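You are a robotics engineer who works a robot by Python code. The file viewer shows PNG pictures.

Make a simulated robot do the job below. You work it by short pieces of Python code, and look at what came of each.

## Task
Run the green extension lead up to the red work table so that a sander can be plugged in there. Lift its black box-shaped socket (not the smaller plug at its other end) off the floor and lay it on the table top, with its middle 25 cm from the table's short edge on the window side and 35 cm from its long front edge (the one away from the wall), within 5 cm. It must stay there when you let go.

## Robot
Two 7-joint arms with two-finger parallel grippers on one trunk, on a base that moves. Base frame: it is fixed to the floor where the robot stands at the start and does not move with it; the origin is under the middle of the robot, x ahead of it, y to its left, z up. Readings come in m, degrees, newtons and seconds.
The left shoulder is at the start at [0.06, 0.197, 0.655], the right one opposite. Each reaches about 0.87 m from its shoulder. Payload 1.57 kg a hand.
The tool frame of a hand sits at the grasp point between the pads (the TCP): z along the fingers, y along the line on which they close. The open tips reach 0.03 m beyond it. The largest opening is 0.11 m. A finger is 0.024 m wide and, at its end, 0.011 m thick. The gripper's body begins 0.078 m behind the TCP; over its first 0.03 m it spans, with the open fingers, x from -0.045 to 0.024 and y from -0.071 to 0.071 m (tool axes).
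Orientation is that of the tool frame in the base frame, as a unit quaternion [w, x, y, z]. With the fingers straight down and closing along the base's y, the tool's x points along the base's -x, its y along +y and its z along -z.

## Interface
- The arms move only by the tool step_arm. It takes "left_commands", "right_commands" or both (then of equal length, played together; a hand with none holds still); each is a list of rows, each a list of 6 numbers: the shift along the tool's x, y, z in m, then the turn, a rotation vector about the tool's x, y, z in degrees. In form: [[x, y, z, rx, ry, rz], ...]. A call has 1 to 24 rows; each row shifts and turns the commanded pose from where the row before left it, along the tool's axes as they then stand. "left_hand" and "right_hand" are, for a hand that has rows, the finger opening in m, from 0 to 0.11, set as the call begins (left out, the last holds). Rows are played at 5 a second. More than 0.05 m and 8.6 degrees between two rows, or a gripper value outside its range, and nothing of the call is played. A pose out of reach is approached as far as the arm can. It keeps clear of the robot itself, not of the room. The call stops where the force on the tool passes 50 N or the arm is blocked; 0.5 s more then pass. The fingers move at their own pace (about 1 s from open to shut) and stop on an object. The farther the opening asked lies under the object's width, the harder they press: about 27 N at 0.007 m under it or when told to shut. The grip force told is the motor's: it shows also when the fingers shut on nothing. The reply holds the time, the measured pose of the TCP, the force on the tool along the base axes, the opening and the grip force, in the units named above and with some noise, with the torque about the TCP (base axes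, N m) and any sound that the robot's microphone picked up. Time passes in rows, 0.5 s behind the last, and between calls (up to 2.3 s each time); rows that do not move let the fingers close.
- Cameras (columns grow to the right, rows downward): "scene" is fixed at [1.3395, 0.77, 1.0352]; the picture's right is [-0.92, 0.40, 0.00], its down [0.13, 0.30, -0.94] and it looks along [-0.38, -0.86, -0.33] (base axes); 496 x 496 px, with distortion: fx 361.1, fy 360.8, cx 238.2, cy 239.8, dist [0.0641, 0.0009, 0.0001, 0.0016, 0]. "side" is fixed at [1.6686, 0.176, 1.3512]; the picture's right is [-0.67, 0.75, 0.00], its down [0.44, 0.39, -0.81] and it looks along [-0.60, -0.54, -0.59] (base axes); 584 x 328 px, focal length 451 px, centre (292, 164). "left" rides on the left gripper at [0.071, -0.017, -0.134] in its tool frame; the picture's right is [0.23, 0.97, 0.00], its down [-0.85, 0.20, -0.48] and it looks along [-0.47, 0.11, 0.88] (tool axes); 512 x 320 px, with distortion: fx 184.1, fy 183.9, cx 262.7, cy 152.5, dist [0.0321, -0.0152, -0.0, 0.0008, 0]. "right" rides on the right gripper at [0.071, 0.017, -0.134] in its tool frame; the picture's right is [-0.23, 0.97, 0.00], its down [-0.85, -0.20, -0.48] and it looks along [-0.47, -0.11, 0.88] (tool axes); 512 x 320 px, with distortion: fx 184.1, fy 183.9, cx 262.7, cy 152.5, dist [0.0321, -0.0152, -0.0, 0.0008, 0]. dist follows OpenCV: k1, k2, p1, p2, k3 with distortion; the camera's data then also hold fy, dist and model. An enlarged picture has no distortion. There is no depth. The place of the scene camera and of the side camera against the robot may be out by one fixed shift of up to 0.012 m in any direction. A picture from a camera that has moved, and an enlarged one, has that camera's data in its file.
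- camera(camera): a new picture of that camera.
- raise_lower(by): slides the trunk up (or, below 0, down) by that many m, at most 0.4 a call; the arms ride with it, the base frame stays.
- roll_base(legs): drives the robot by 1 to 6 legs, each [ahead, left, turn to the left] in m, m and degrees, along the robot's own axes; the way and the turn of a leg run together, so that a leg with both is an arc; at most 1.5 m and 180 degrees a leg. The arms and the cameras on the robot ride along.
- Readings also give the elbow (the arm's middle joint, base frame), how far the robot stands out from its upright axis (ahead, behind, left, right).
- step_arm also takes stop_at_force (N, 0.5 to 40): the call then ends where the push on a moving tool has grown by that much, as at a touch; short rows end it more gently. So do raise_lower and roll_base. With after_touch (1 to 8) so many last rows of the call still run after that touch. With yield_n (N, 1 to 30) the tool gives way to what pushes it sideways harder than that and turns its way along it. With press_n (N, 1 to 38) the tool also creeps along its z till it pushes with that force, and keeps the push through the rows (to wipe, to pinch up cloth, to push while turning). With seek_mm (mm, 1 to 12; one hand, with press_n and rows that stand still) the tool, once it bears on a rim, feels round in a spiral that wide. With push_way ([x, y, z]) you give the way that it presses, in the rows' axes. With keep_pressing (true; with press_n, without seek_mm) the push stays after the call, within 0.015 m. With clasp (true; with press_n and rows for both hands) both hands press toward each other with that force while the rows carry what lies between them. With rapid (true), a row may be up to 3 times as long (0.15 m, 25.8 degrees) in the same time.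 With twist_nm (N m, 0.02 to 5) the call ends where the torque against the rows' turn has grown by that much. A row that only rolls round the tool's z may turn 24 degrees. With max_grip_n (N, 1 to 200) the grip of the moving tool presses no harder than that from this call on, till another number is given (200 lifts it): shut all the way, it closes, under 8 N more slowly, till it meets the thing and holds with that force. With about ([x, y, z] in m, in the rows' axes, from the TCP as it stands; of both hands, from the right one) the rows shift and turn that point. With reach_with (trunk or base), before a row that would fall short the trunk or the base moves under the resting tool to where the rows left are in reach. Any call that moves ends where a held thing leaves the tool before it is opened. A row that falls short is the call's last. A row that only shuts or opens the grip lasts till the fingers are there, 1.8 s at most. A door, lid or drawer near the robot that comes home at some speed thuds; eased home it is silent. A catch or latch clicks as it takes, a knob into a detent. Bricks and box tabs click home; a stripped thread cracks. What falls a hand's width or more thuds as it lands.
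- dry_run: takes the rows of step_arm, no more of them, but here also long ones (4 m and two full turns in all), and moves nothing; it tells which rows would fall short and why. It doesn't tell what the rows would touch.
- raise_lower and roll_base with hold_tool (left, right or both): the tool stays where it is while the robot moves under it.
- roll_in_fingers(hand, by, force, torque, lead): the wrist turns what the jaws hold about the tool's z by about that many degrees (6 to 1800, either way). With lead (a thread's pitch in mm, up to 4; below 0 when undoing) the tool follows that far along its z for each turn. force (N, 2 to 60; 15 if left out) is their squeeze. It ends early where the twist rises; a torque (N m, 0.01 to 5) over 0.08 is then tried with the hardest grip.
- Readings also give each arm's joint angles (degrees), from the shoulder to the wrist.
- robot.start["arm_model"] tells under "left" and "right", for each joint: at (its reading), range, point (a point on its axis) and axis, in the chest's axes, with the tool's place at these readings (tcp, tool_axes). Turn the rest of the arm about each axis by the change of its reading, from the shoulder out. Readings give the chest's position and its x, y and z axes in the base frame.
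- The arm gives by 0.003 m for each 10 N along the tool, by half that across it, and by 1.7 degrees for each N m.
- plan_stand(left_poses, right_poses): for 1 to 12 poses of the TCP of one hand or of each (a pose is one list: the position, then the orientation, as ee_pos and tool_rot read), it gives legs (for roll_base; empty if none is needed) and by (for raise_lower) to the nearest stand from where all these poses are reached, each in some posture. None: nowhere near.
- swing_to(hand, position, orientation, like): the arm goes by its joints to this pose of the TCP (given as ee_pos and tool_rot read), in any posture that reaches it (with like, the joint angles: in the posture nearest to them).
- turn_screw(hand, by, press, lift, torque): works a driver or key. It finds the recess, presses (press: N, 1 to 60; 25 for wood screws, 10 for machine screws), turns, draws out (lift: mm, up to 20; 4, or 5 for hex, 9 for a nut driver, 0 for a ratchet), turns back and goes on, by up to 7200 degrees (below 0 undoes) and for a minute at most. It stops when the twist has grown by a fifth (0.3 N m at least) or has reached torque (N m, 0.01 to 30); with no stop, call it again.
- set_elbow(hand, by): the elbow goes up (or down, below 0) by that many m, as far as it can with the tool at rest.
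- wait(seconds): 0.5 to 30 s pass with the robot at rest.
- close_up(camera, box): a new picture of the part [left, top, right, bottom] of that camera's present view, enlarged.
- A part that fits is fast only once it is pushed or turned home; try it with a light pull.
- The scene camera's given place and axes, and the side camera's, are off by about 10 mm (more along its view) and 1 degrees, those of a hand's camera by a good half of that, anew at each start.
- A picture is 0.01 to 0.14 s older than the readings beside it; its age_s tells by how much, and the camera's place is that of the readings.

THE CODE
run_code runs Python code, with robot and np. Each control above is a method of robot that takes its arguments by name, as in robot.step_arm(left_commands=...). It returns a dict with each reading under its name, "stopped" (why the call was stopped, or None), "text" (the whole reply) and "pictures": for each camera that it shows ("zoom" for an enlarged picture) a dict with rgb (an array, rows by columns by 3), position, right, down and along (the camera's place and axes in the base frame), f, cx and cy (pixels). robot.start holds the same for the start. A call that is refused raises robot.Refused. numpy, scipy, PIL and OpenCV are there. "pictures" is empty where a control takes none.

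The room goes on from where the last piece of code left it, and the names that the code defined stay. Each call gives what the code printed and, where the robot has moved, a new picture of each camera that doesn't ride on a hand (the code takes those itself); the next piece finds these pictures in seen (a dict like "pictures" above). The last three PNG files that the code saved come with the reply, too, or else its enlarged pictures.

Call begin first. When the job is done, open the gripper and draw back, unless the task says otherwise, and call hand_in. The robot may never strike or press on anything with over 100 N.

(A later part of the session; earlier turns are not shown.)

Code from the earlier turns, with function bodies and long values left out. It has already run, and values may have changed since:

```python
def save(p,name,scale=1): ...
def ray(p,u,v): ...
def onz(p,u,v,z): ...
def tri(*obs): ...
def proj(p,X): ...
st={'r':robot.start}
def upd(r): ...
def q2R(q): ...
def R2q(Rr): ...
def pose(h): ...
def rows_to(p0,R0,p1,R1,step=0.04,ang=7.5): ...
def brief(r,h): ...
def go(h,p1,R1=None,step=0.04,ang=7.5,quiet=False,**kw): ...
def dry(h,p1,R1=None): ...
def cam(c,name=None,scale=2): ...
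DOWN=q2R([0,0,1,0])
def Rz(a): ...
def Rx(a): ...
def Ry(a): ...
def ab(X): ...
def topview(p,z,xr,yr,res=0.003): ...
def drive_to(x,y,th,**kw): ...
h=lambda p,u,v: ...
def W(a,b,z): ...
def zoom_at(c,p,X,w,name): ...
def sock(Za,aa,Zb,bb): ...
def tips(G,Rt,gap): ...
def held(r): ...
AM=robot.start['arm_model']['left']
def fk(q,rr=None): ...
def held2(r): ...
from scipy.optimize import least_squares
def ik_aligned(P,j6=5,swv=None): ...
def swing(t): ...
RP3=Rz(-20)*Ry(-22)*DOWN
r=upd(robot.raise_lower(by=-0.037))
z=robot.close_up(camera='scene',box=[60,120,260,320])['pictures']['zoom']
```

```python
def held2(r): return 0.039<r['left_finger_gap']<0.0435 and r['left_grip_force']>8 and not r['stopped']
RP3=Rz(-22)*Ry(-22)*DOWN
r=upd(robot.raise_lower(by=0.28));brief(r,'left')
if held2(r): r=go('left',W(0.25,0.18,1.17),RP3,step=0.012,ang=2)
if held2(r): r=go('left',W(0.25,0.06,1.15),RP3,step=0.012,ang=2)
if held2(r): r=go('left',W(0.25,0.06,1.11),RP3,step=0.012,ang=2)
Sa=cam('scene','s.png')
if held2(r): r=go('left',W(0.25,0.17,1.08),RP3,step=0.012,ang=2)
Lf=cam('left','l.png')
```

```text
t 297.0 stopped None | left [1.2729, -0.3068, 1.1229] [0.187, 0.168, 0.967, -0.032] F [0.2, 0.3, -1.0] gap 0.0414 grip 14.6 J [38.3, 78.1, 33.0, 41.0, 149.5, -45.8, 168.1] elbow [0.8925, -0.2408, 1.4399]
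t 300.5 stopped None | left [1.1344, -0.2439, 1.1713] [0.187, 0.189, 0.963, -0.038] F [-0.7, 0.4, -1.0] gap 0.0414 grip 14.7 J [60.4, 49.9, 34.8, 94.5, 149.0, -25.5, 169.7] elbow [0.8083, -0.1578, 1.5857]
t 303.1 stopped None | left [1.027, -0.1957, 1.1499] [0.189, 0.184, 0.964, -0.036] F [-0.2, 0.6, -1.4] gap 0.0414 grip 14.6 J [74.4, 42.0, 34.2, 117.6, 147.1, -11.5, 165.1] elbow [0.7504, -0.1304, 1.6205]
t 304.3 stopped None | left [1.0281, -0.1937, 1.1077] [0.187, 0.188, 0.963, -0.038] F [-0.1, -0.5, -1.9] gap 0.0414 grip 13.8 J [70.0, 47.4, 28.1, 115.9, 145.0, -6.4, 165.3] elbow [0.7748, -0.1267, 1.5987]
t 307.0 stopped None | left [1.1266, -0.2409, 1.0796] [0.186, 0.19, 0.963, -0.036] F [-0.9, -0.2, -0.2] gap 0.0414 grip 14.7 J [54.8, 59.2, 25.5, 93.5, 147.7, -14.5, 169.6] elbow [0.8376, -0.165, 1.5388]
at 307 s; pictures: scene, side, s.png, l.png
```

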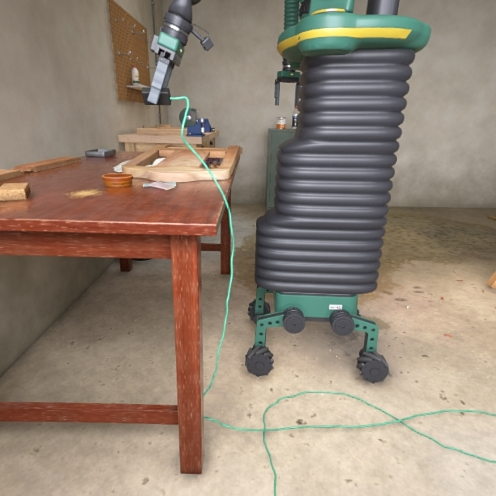

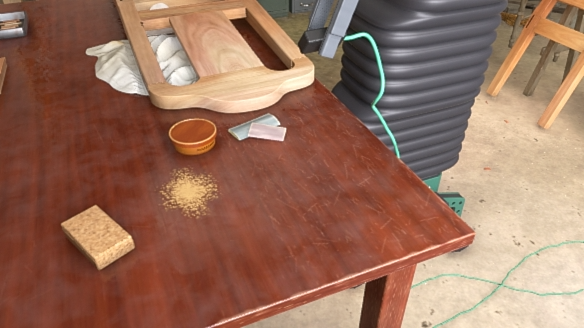

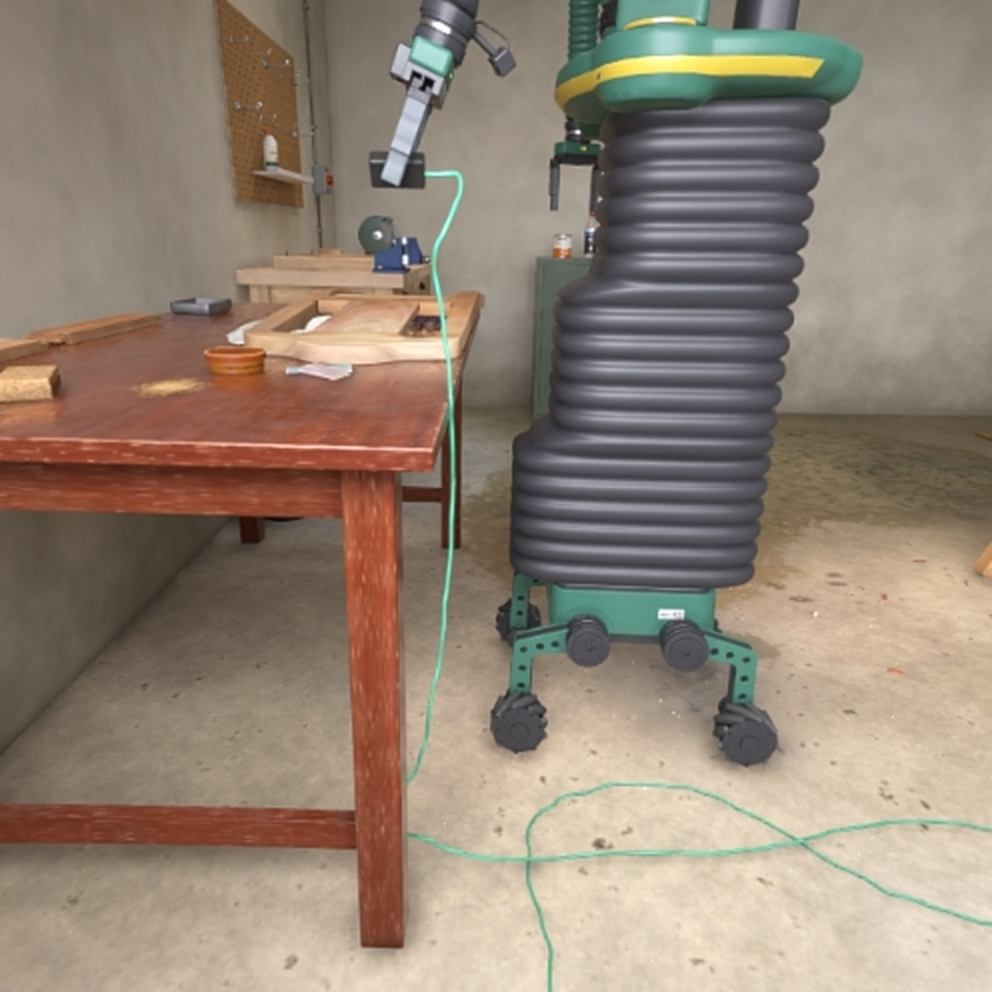

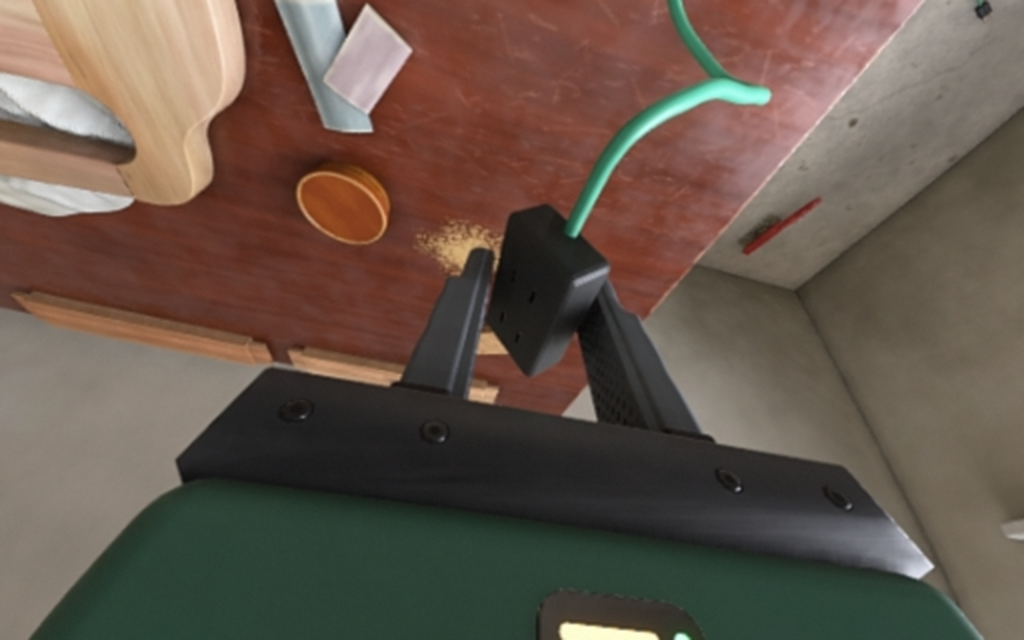

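```python
r=upd(robot.raise_lower(by=-0.05))
r=go('left',W(0.25,0.27,1.05),RP3,step=0.012,ang=2)
r=upd(robot.raise_lower(by=-0.08))
r=go('left',W(0.25,0.32,1.0),RP3,step=0.012,ang=2)
r=upd(robot.raise_lower(by=-0.08))
r=go('left',W(0.25,0.35,0.94),RP3,step=0.012,ang=2)
r=upd(robot.raise_lower(by=-0.085));brief(r,'left');print(r['chest position'])
Lf=cam('left','l.png')
z=robot.close_up(camera='side',box=[180,110,460,267])['pictures']['zoom'];save(z,'z.png',2)
z=robot.close_up(camera='scene',box=[60,120,260,320])['pictures']['zoom'];save(z,'z2.png',2)
```

```text
t 310.6 stopped None | left [1.2155, -0.2837, 1.0498] [0.19, 0.185, 0.964, -0.035] F [0.1, -0.2, -0.9] gap 0.0414 grip 14.5 J [46.1, 68.6, 29.0, 68.0, 150.1, -29.7, 169.0] elbow [0.8718, -0.2005, 1.4445]
t 313.7 stopped None | left [1.2637, -0.3032, 1.0002] [0.188, 0.185, 0.964, -0.035] F [-0.9, 0.2, -0.6] gap 0.0414 grip 14.3 J [40.2, 75.0, 32.1, 46.9, 151.4, -43.5, 166.0] elbow [0.8895, -0.2317, 1.3331]
t 316.4 stopped None | left [1.2903, -0.3161, 0.9387] [0.186, 0.188, 0.964, -0.037] F [-1.3, 0.3, -0.2] gap 0.0414 grip 13.7 J [32.3, 84.9, 34.5, 20.0, 152.5, -57.9, 160.1] elbow [0.8945, -0.2768, 1.2]
t 318.6 stopped the held thing left the tool; the commanded pose is now the measured one | left [1.2901, -0.3159, 0.8554] [0.186, 0.188, 0.964, -0.036] F [-0.2, 0.0, -1.1] gap 0.0197 grip 0.1 J [33.1, 85.5, 40.3, 19.7, 146.1, -58.5, 161.1] elbow [0.8937, -0.2737, 1.1149]
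[0.4444, -0.4401, 1.1158]
at 320 s; pictures: scene, side, l.png, z.png, z2.png
```

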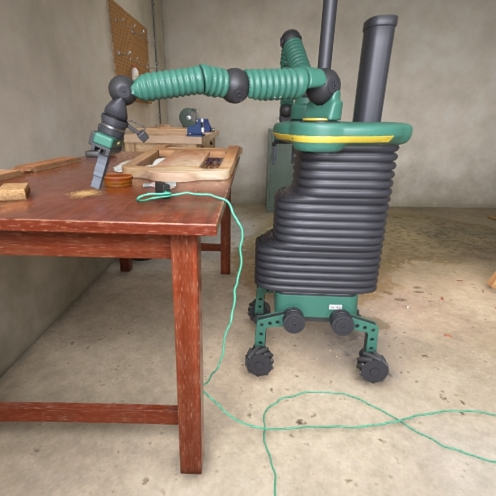

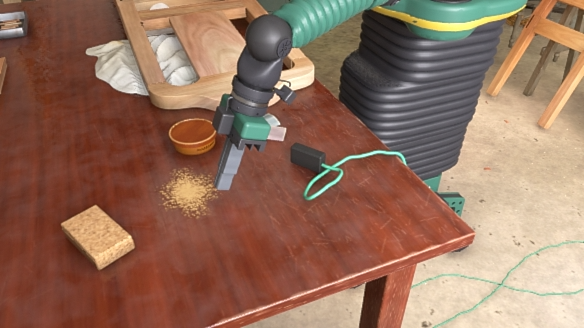

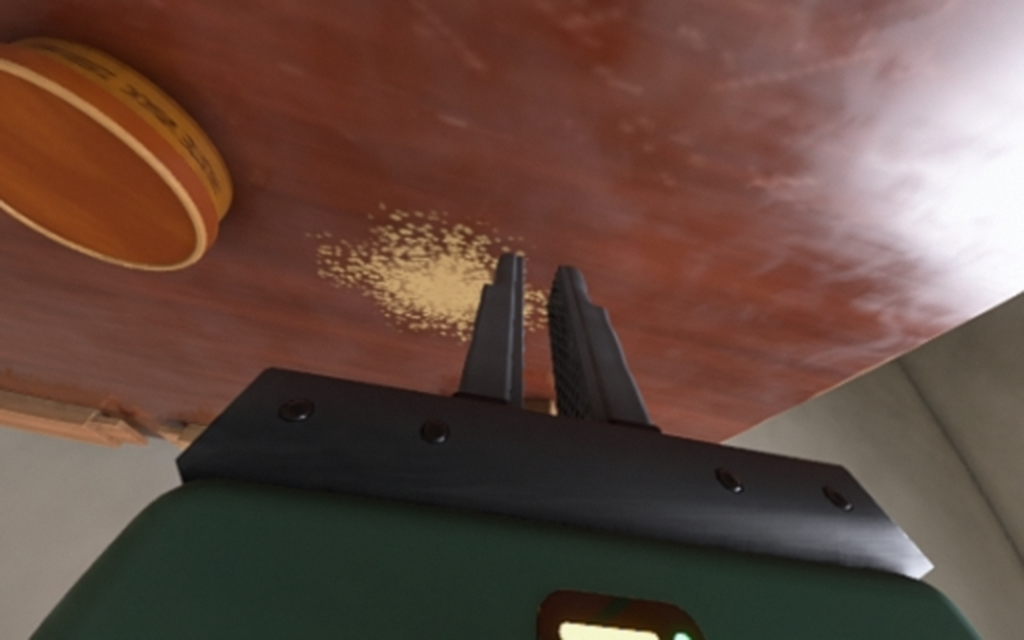

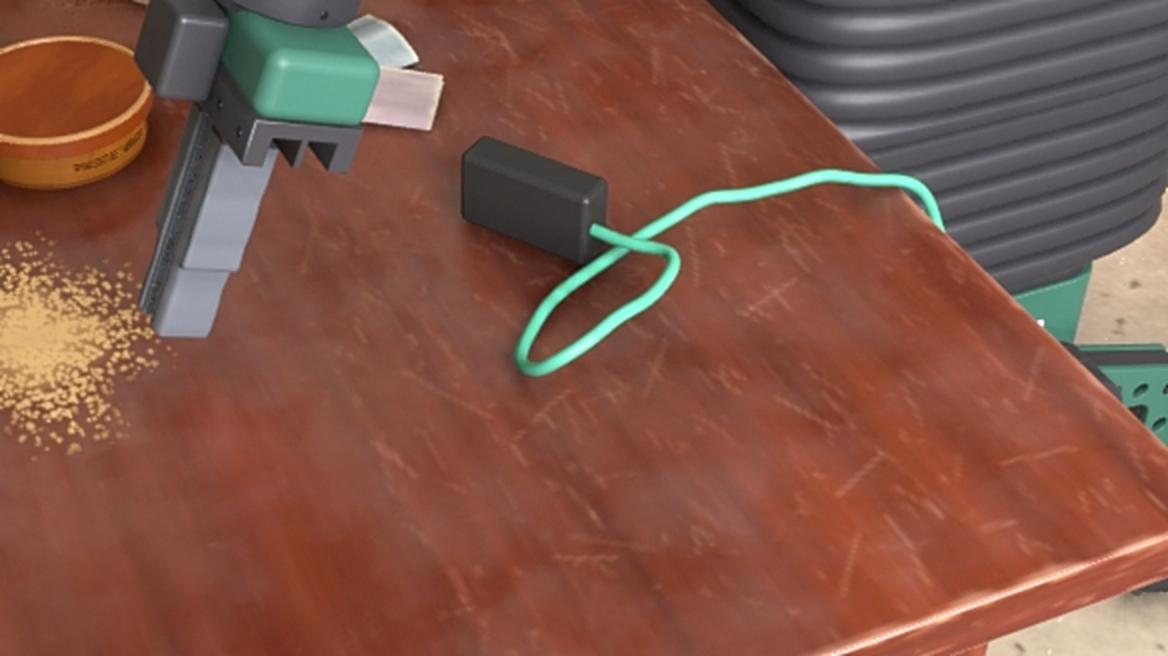

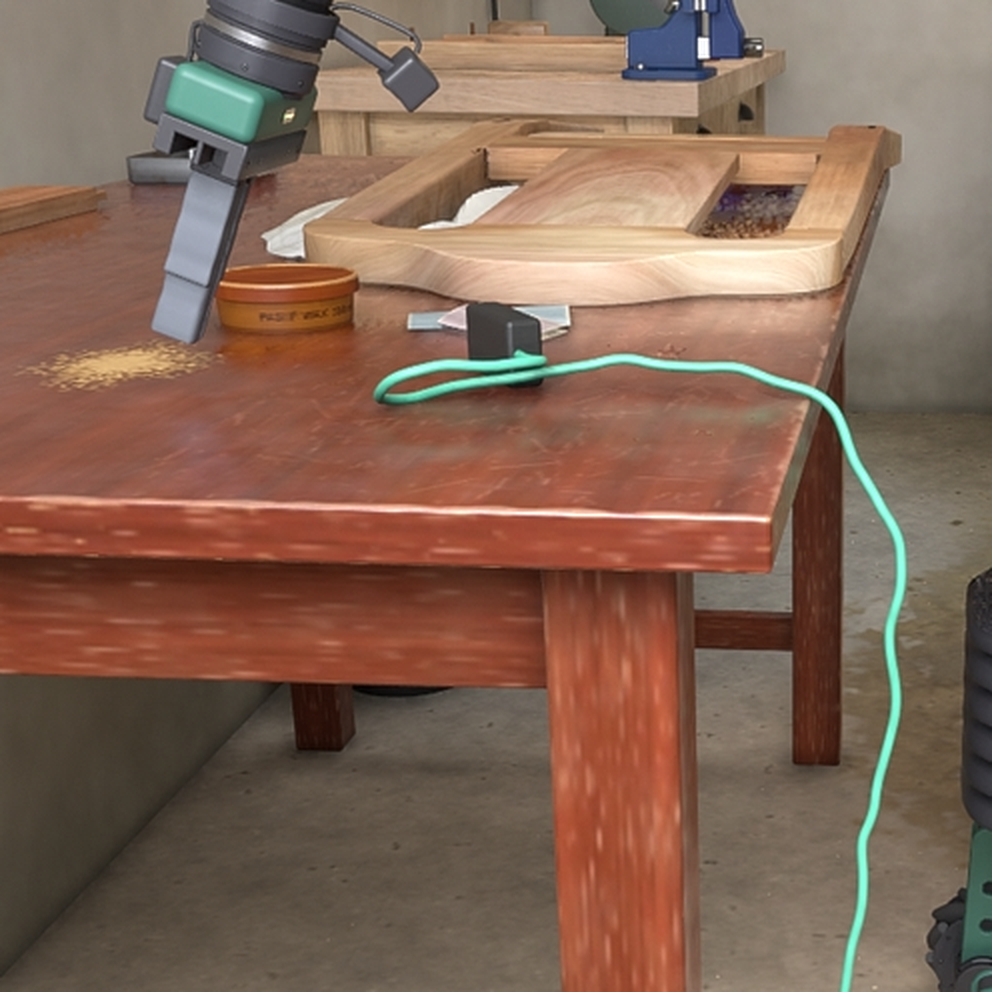

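```python
r=upd(robot.raise_lower(by=0.09))
r=go('left',W(0.25,0.12,0.96),Rz(-45)*Ry(-22)*DOWN,step=0.02,ang=4,left_hand=0.06,max_grip_n=200)
r=upd(robot.roll_base(legs=[[0.10,0,0]],stop_at_force=10));print(r['stopped'],r['robot x, y, heading'],ab(r['robot x, y, heading']));brief(r,'left')
Zs=robot.close_up(camera='side',box=[260,120,400,199])['pictures']['zoom'];save(Zs,'z.png',2)
La=cam('left','l.png')
```

```text
t 324.6 stopped None | left [1.0801, -0.2179, 0.9599] [0.177, 0.377, 0.906, -0.073] F [-0.1, -0.9, 0.5] gap 0.06 grip 0.1 J [79.3, 55.9, 50.2, 99.9, 142.3, -32.4, 143.7] elbow [0.7655, -0.0884, 1.3585]
None [0.532, -0.484, -26.3] [ 0.7215 -0.267 ]
t 327.1 stopped None | left [1.1731, -0.2617, 0.96] [0.175, 0.377, 0.907, -0.073] F [-0.2, 0.1, 0.4] gap 0.06 grip 0.0 J [79.2, 55.9, 50.2, 99.8, 142.3, -32.6, 143.7] elbow [0.857, -0.132, 1.3637]
at 327 s; pictures: scene, side, z.png, l.png
```

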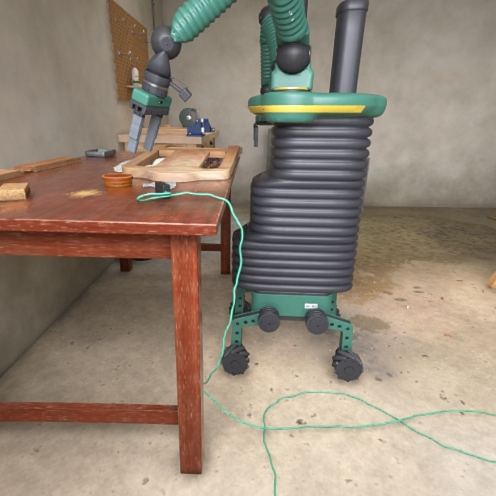

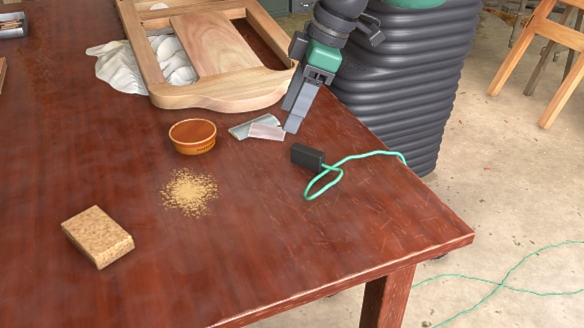

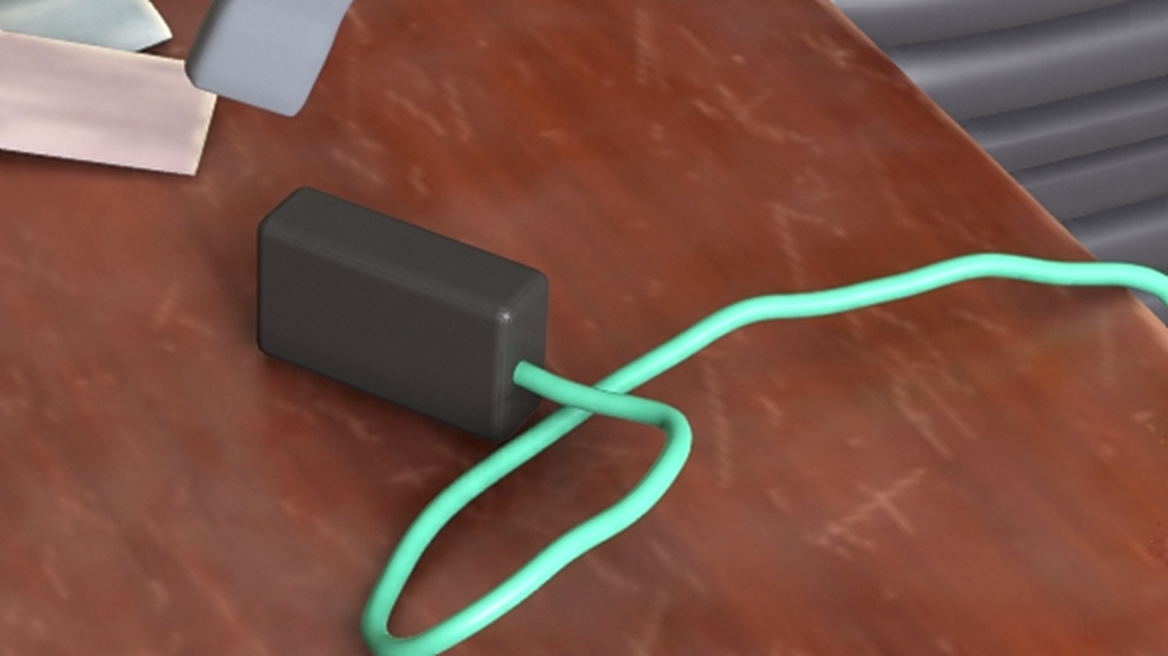

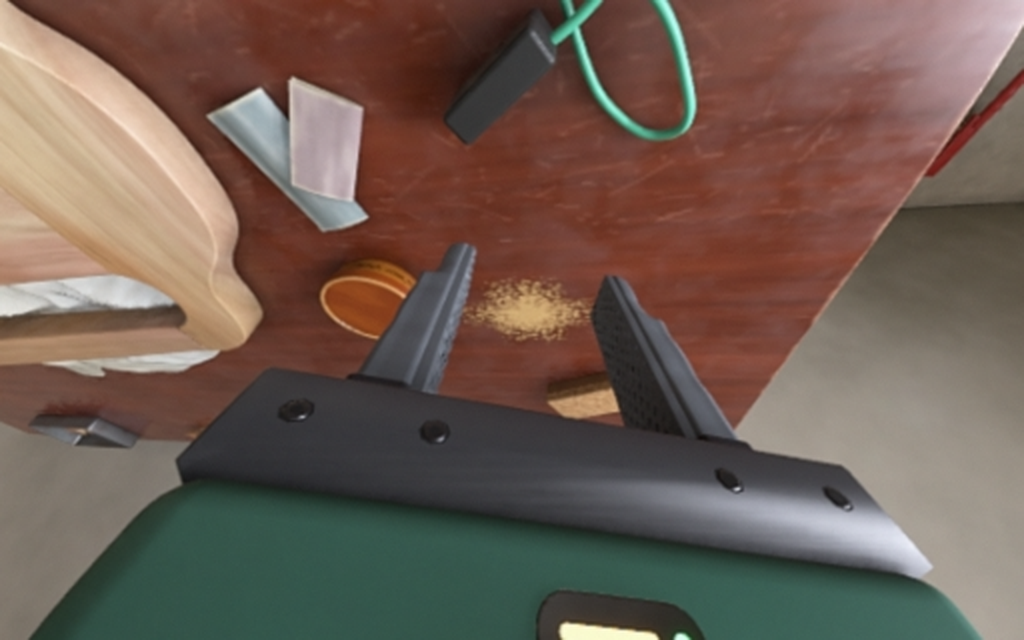

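```python
P=[onz(Zs,u/2,v/2,0.84) for u,v in [(260,226),(303,187),(547,275),(505,315)]];print([ab(x) for x in P])
Xs=np.mean(P,0);print(Xs,np.degrees(np.arctan2(*((P[0]+P[1])-(P[2]+P[3]))[1::-1])))
r=go('left',[Xs[0],Xs[1]+0.02,0.91],Rz(-80)*Ry(-15)*DOWN,step=0.015,ang=4)
r=upd(robot.wait(seconds=0.5))
La=cam('left','l.png');Za=zoom_at('left',La,Xs+[0,0,-0.01],160,'z.png')
```

```text
[array([0.3413, 0.188 ]), array([0.353 , 0.1714]), array([0.2948, 0.1331]), array([0.2839, 0.1497])]
[ 1.0896 -0.2982  0.84  ] -81.35815633078978
t 329.4 stopped None | left [1.0877, -0.2789, 0.9093] [0.101, 0.636, 0.76, -0.083] F [0.0, 0.6, -0.7] gap 0.06 grip 0.0 J [81.4, 60.3, 51.2, 107.6, 132.0, -39.0, 119.4] elbow [0.8526, -0.1164, 1.3399]
at 330 s; pictures: scene, side, l.png, z.png
```

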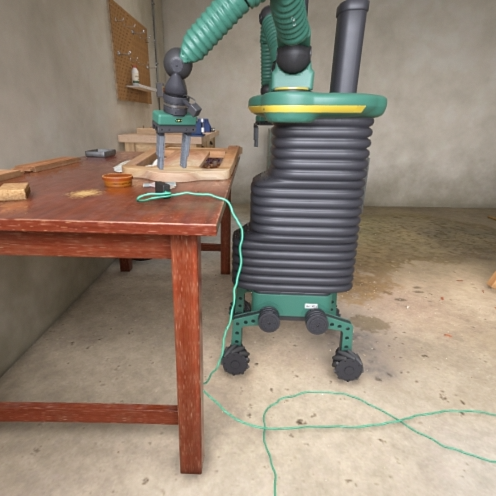

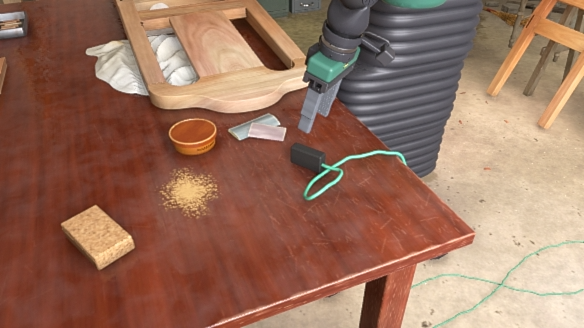

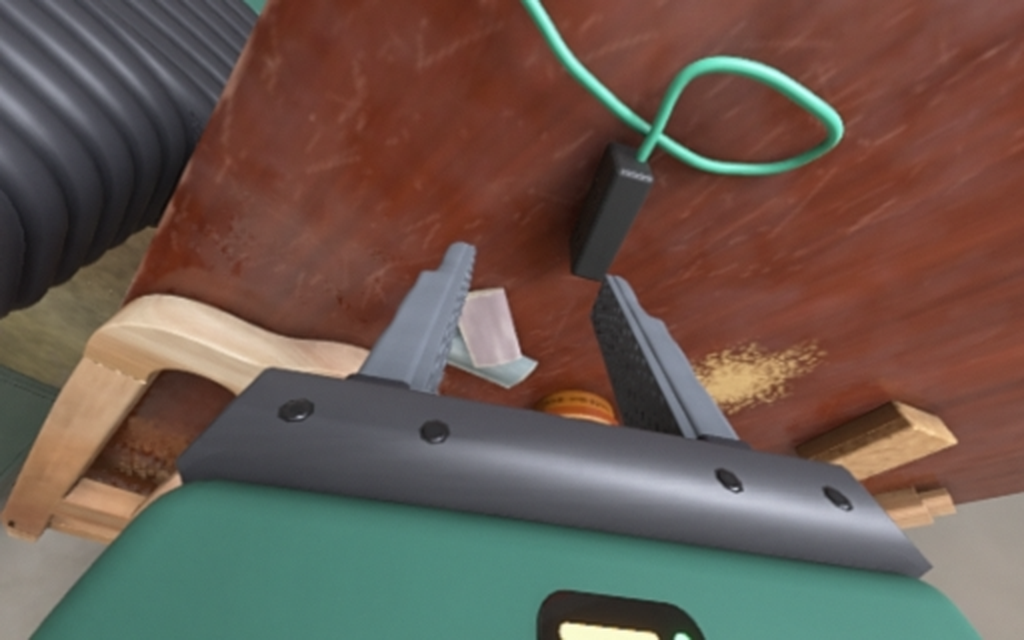

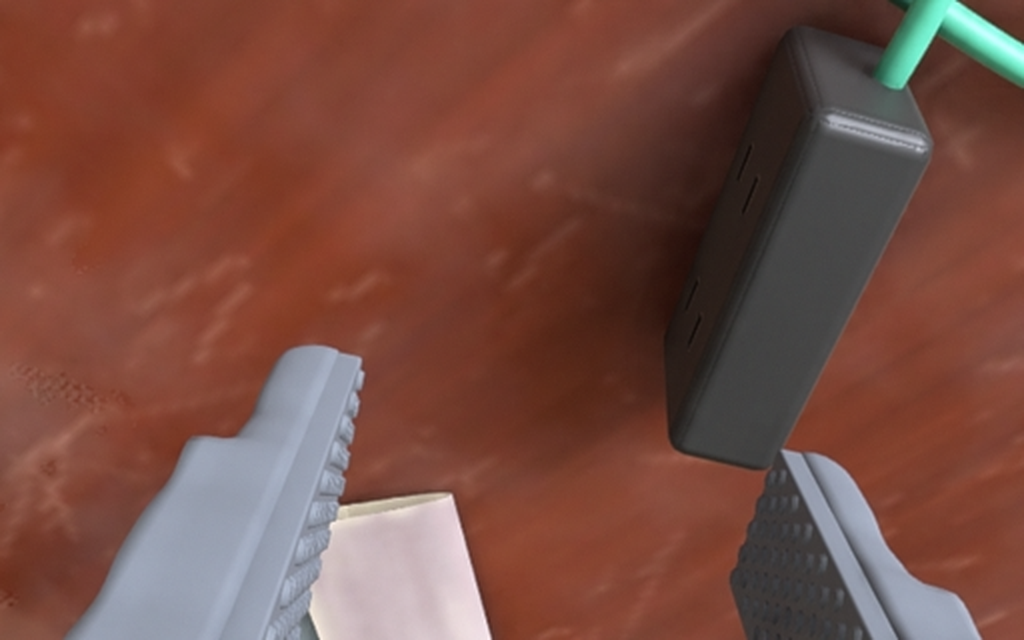

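```python
P=np.array([onz(Za,u/2,v/2,0.840) for u,v in [(815,118),(934,146),(668,448),(768,473)]]);print(P,[np.linalg.norm(P[0]-P[1]),np.linalg.norm(P[0]-P[2])])
cs=P.mean(0);hd=np.degrees(np.arctan2(*((P[2]+P[3])-(P[0]+P[1]))[1::-1]));print(cs,ab(cs),hd)
RG4=Rz(hd)*Ry(-20)*DOWN
G4=np.array([cs[0],cs[1],0.8365])+Rz(hd).apply([-0.004,-0.002,0])
r=go('left',G4+[0,0,0.05],RG4,step=0.01,ang=3,left_hand=0.046)
r=upd(robot.wait(seconds=0.5))
Lb=cam('left','l.png');Zb=zoom_at('left',Lb,cs+[0,0,-0.01],160,'z.png')
```

```text
[[ 1.1152 -0.2385  0.84  ]
 [ 1.1344 -0.2348  0.84  ]
 [ 1.125  -0.3057  0.84  ]
 [ 1.1454 -0.3028  0.84  ]] [np.float64(0.019524935639991935), np.float64(0.06787976971288494)]
[ 1.13   -0.2704  0.84  ] [0.276  0.1854] -81.28179535525783
t 331.8 stopped None | left [1.128, -0.2669, 0.8863] [0.132, 0.641, 0.748, -0.114] F [-0.1, -0.3, 0.1] gap 0.0463 grip 0.0 J [81.0, 71.0, 53.1, 93.8, 134.6, -44.9, 108.8] elbow [0.8681, -0.1042, 1.2855]
at 332 s; pictures: scene, side, l.png, z.png
```

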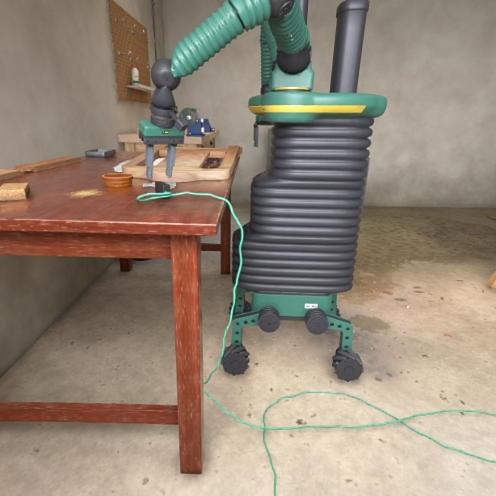

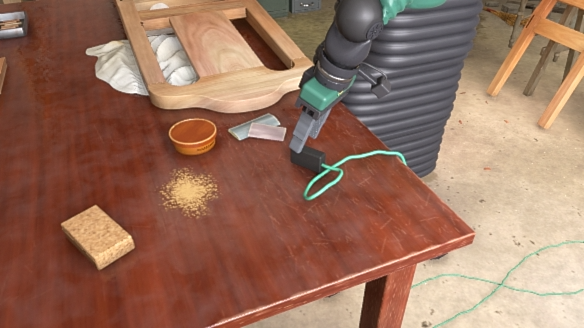

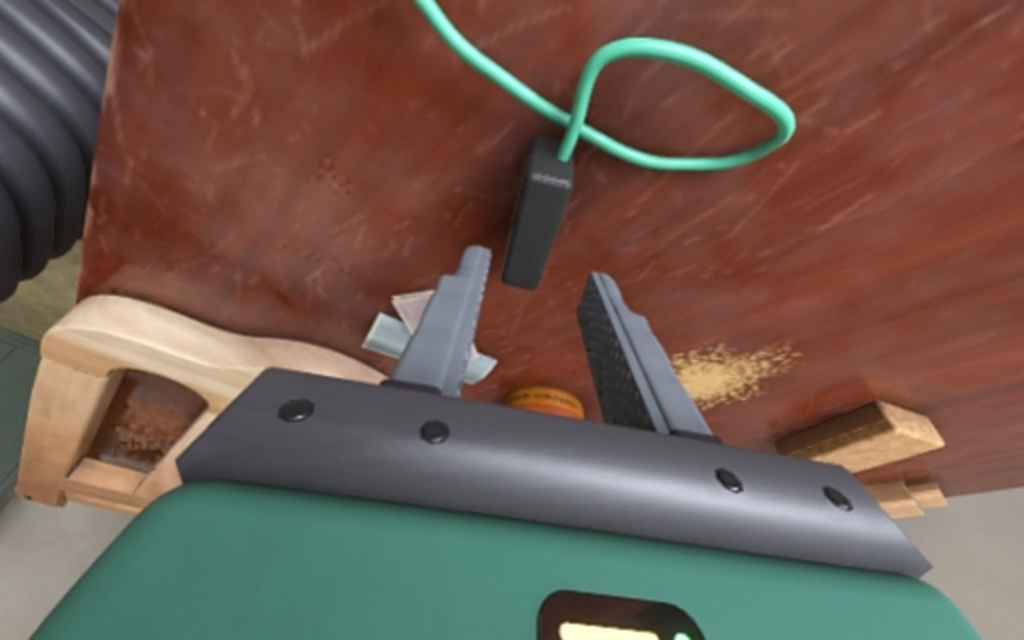

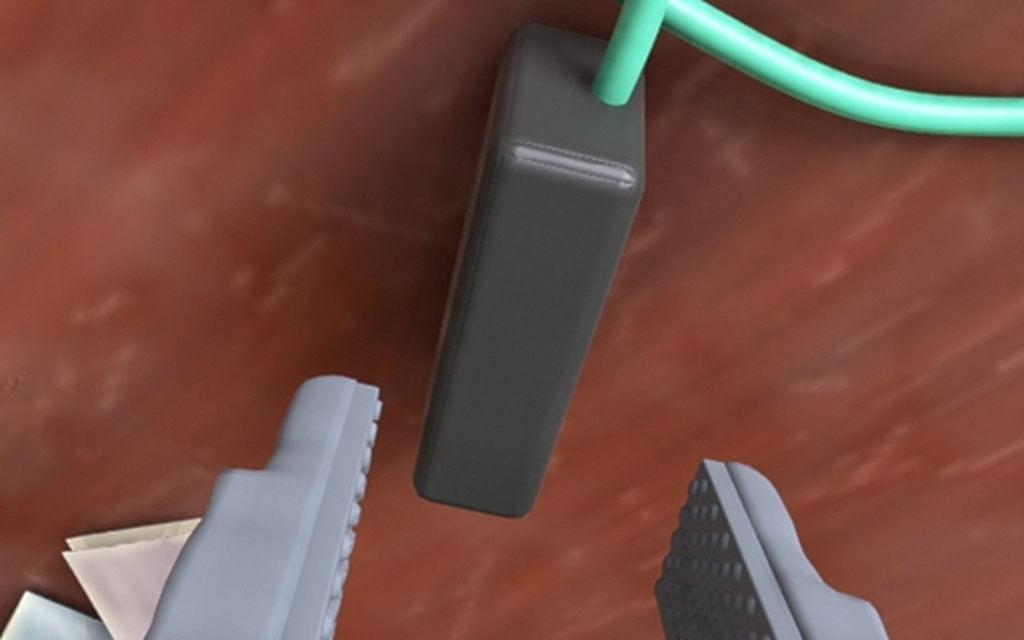

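```python
r=go('left',G4+[0,0,0.012],RG4,step=0.007)
r=go('left',G4+[0,0,0.0],RG4,step=0.003,stop_at_force=4)
r=upd(robot.step_arm(left_commands=[[0]*6]*6,left_hand=0.0,max_grip_n=200));brief(r,'left')
r=upd(robot.wait(seconds=1));brief(r,'left')
Pg4=pose('left')[0]
Le=cam('left','l.png')
z=robot.close_up(camera='side',box=[260,110,400,189])['pictures']['zoom'];save(z,'z.png',2)
```

```text
t 334.1 stopped None | left [1.1281, -0.2663, 0.8476] [0.129, 0.644, 0.745, -0.112] F [-0.2, -0.4, 0.4] gap 0.0463 grip 0.1 J [78.9, 75.2, 50.0, 91.4, 132.3, -42.1, 108.0] elbow [0.8782, -0.1064, 1.2609]
t 335.2 stopped None | left [1.1273, -0.2693, 0.8368] [0.132, 0.642, 0.747, -0.11] F [0.0, 0.0, 0.5] gap 0.0463 grip 0.0 J [78.7, 76.3, 49.1, 91.5, 131.6, -40.3, 108.4] elbow [0.8796, -0.1009, 1.2571]
t 337.0 stopped None | left [1.1276, -0.2682, 0.8365] [0.134, 0.64, 0.747, -0.114] F [-0.1, -0.4, 0.9] gap 0.0211 grip 26.8 J [78.9, 76.7, 49.4, 90.8, 132.0, -41.0, 107.8] elbow [0.8781, -0.1004, 1.2561]
t 338.0 stopped None | left [1.1275, -0.2682, 0.8365] [0.134, 0.64, 0.747, -0.114] F [0.4, -0.3, 1.2] gap 0.0211 grip 27.3 J [78.9, 76.7, 49.4, 90.8, 132.0, -41.1, 107.8] elbow [0.8781, -0.1004, 1.2561]
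at 338 s; pictures: scene, side, l.png, z.png
```

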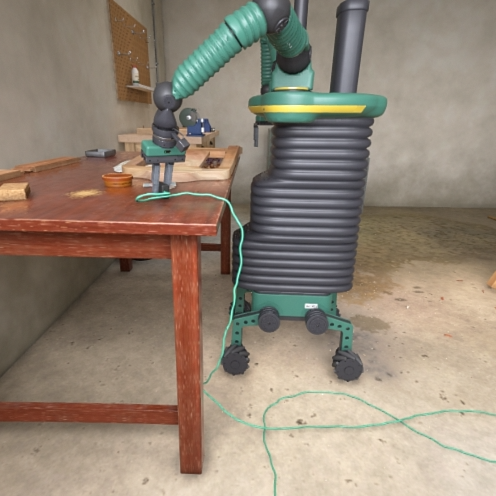

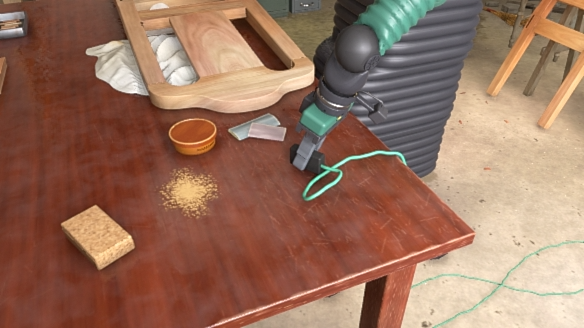

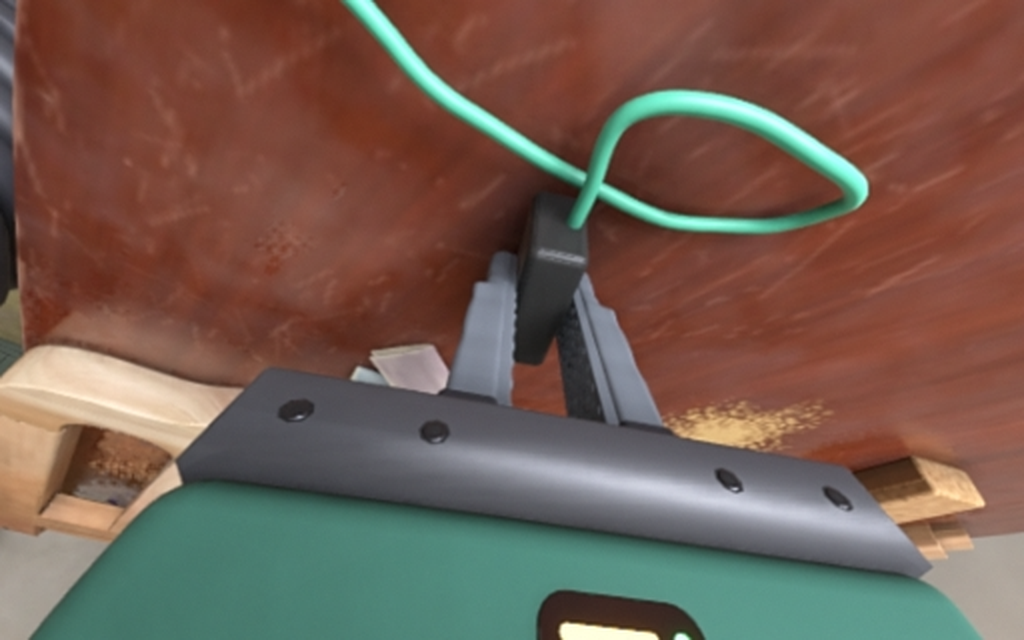

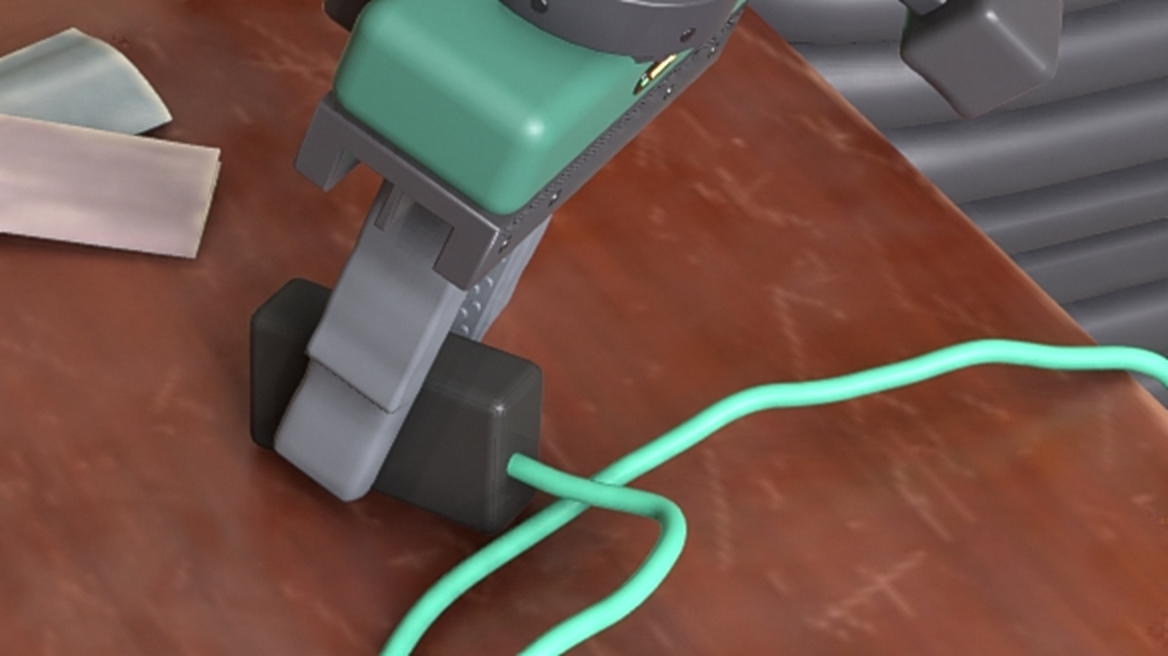

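```python
def held3(r): return 0.0195<r['left_finger_gap']<0.0225 and r['left_grip_force']>20 and not r['stopped']
r=upd(robot.raise_lower(by=0.11));brief(r,'left')
def ik(P,Rt,qn,chest_z=None):
    rr=dict(st['r'])
    if chest_z: rr['chest position']=[*rr['chest position'][:2],chest_z]
    lo=np.array(AM['range'])[:,0]+3;hi=np.array(AM['range'])[:,1]-3
    def f(q):
        p,R_,_=fk(q,rr);return np.r_[1000*(p-P),3*(R_*Rt.inv()).as_rotvec(degrees=True),0.02*(q-qn)]
    s=least_squares(f,np.clip(qn,lo+.1,hi-.1),bounds=(lo,hi));return s.x,float(np.linalg.norm(s.fun[:6]))
qs=np.array(st['r']['left_joint angles']);cz=st['r']['chest position'][2]
qe,e=ik(W(0.25,0.13,1.17),Rz(-25)*Ry(-20)*DOWN,np.array([70,48,30,115,-30,8,-20.]),cz+0.16);print(qe,e,cz)
for t in np.linspace(0,1,9):
    P,Rq,pts=fk(qs+t*(qe-qs));cab=Rq.apply([np.cos(np.radians(20)),0,-np.sin(np.radians(20))])
    print(round(t,2),ab(P),round(P[2]+0.16*t,3),'tool z',Rq.apply([0,0,1]),'cable az',np.degrees(np.arctan2(cab[1],cab[0])).round(),'el',np.degrees(np.arcsin(cab[2])).round())
```

```text
t 339.9 stopped None | left [1.1269, -0.2669, 0.9459] [0.134, 0.641, 0.747, -0.115] F [-0.6, -0.2, 0.0] gap 0.0211 grip 27.3 J [79.0, 76.7, 49.4, 90.9, 131.9, -41.1, 107.8] elbow [0.8818, -0.1025, 1.3675]
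[ 72.6371  47.0997  27.5801 118.132  -32.3981   7.147  -22.4221] 0.0009468598046880792 1.3152
0.0 [0.2745 0.1805] 0.948 tool z [ 0.0536 -0.3439 -0.9375] cable az 99.0 el -0.0
0.12 [0.2202 0.1789] 0.966 tool z [ 0.1803 -0.1207 -0.9762] cable az 70.0 el 18.0
0.25 [0.1812 0.191 ] 1.001 tool z [ 0.336   0.0163 -0.9417] cable az 35.0 el 37.0
0.38 [0.1648 0.2092] 1.044 tool z [ 0.4783  0.0527 -0.8766] cable az -13.0 el 48.0
0.5 [0.1712 0.2238] 1.085 tool z [ 0.5711  0.0061 -0.8209] cable az -64.0 el 40.0
0.62 [0.1935 0.226 ] 1.118 tool z [ 0.5929 -0.0825 -0.8011] cable az -102.0 el 22.0
0.75 [0.2212 0.2105] 1.14 tool z [ 0.5423 -0.1632 -0.8242] cable az -135.0 el 5.0
0.88 [0.2429 0.177 ] 1.156 tool z [ 0.4374 -0.1923 -0.8785] cable az -170.0 el -3.0
1.0 [0.25 0.13] 1.17 tool z [ 0.31   -0.1445 -0.9397] cable az 155.0 el 0.0
at 340 s; pictures: scene, side
```

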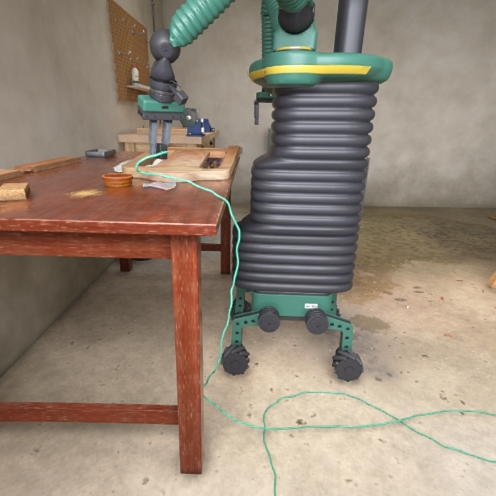

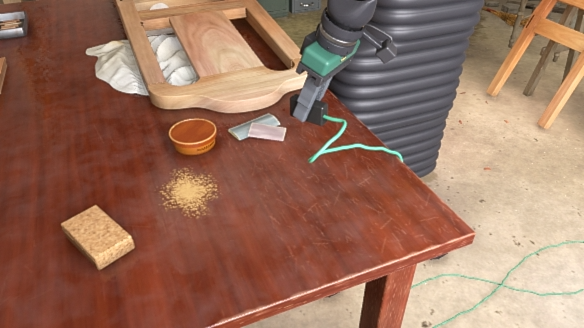

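```python
def swingq(q):
    P,Rq,_=fk(q)
    r=upd(robot.swing_to(hand='left',position=[float(x) for x in P],orientation=R2q(Rq),like=[float(x) for x in q]));brief(r,'left');return r
for i,t in enumerate(np.linspace(0,1,9)[1:]):
    r=swingq(qs+t*(qe-qs))
    if not held3(r): break
    if i in (0,2): r=upd(robot.raise_lower(by=0.08))
    if i==3: Sa=cam('scene','s.png')
r=upd(robot.wait(seconds=1))
Lf=cam('left','l.png')
z=robot.close_up(camera='scene',box=[100,20,340,260])['pictures']['zoom'];save(z,'z2.png',2)
```

```text
t 342.1 stopped None | left [1.1478, -0.217, 0.9449] [0.101, 0.836, 0.538, 0.042] F [-0.1, 0.7, -1.4] gap 0.0211 grip 26.9 J [78.1, 72.4, 46.2, 94.6, 112.4, -34.5, 91.1] elbow [0.8786, -0.1087, 1.3865]
t 344.7 stopped None | left [1.1762, -0.1863, 1.0406] [0.036, 0.952, 0.256, 0.165] F [-0.4, -0.1, -1.1] gap 0.0211 grip 26.6 J [76.6, 68.4, 42.6, 97.7, 92.5, -27.8, 74.7] elbow [0.882, -0.1182, 1.4872]
t 345.9 stopped None | left [1.1991, -0.1783, 1.0642] [-0.042, 0.966, -0.064, 0.246] F [0.2, -0.7, -1.0] gap 0.0211 grip 27.0 J [75.3, 64.2, 39.1, 101.5, 69.5, -21.0, 61.2] elbow [0.8792, -0.1263, 1.507]
t 348.7 stopped None | left [1.2091, -0.1913, 1.1646] [-0.12, 0.875, -0.379, 0.274] F [0.1, 0.3, -0.7] gap 0.0211 grip 27.3 J [75.4, 61.3, 37.5, 104.6, 48.2, -15.9, 45.0] elbow [0.8751, -0.1271, 1.6021]
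t 350.3 stopped None | left [1.2035, -0.2127, 1.1783] [-0.186, 0.684, -0.657, 0.258] F [-0.2, -0.3, -1.0] gap 0.0211 grip 26.9 J [75.4, 57.9, 35.9, 108.2, 27.3, -10.9, 28.1] elbow [0.8697, -0.1343, 1.6168]
t 351.5 stopped None | left [1.176, -0.2308, 1.1815] [0.218, -0.421, 0.857, -0.202] F [-0.2, -0.4, -1.3] gap 0.0211 grip 26.4 J [74.7, 54.3, 33.4, 111.6, 8.4, -5.0, 10.4] elbow [0.8627, -0.1433, 1.6332]
t 352.7 stopped None | left [1.1375, -0.2369, 1.1775] [0.213, -0.11, 0.963, -0.124] F [0.0, -0.2, -0.2] gap 0.0211 grip 26.5 J [73.9, 50.6, 30.8, 114.7, -10.1, 1.6, -7.8] elbow [0.8595, -0.153, 1.6503]
t 354.0 stopped None | left [1.0904, -0.2224, 1.1719] [0.167, 0.215, 0.962, -0.037] F [-0.6, 0.5, -1.7] gap 0.0211 grip 27.1 J [72.5, 46.5, 27.3, 118.3, -28.2, 7.4, -26.5] elbow [0.8515, -0.1627, 1.6652]
at 355 s; pictures: scene, side, s.png, l.png, z2.png
```

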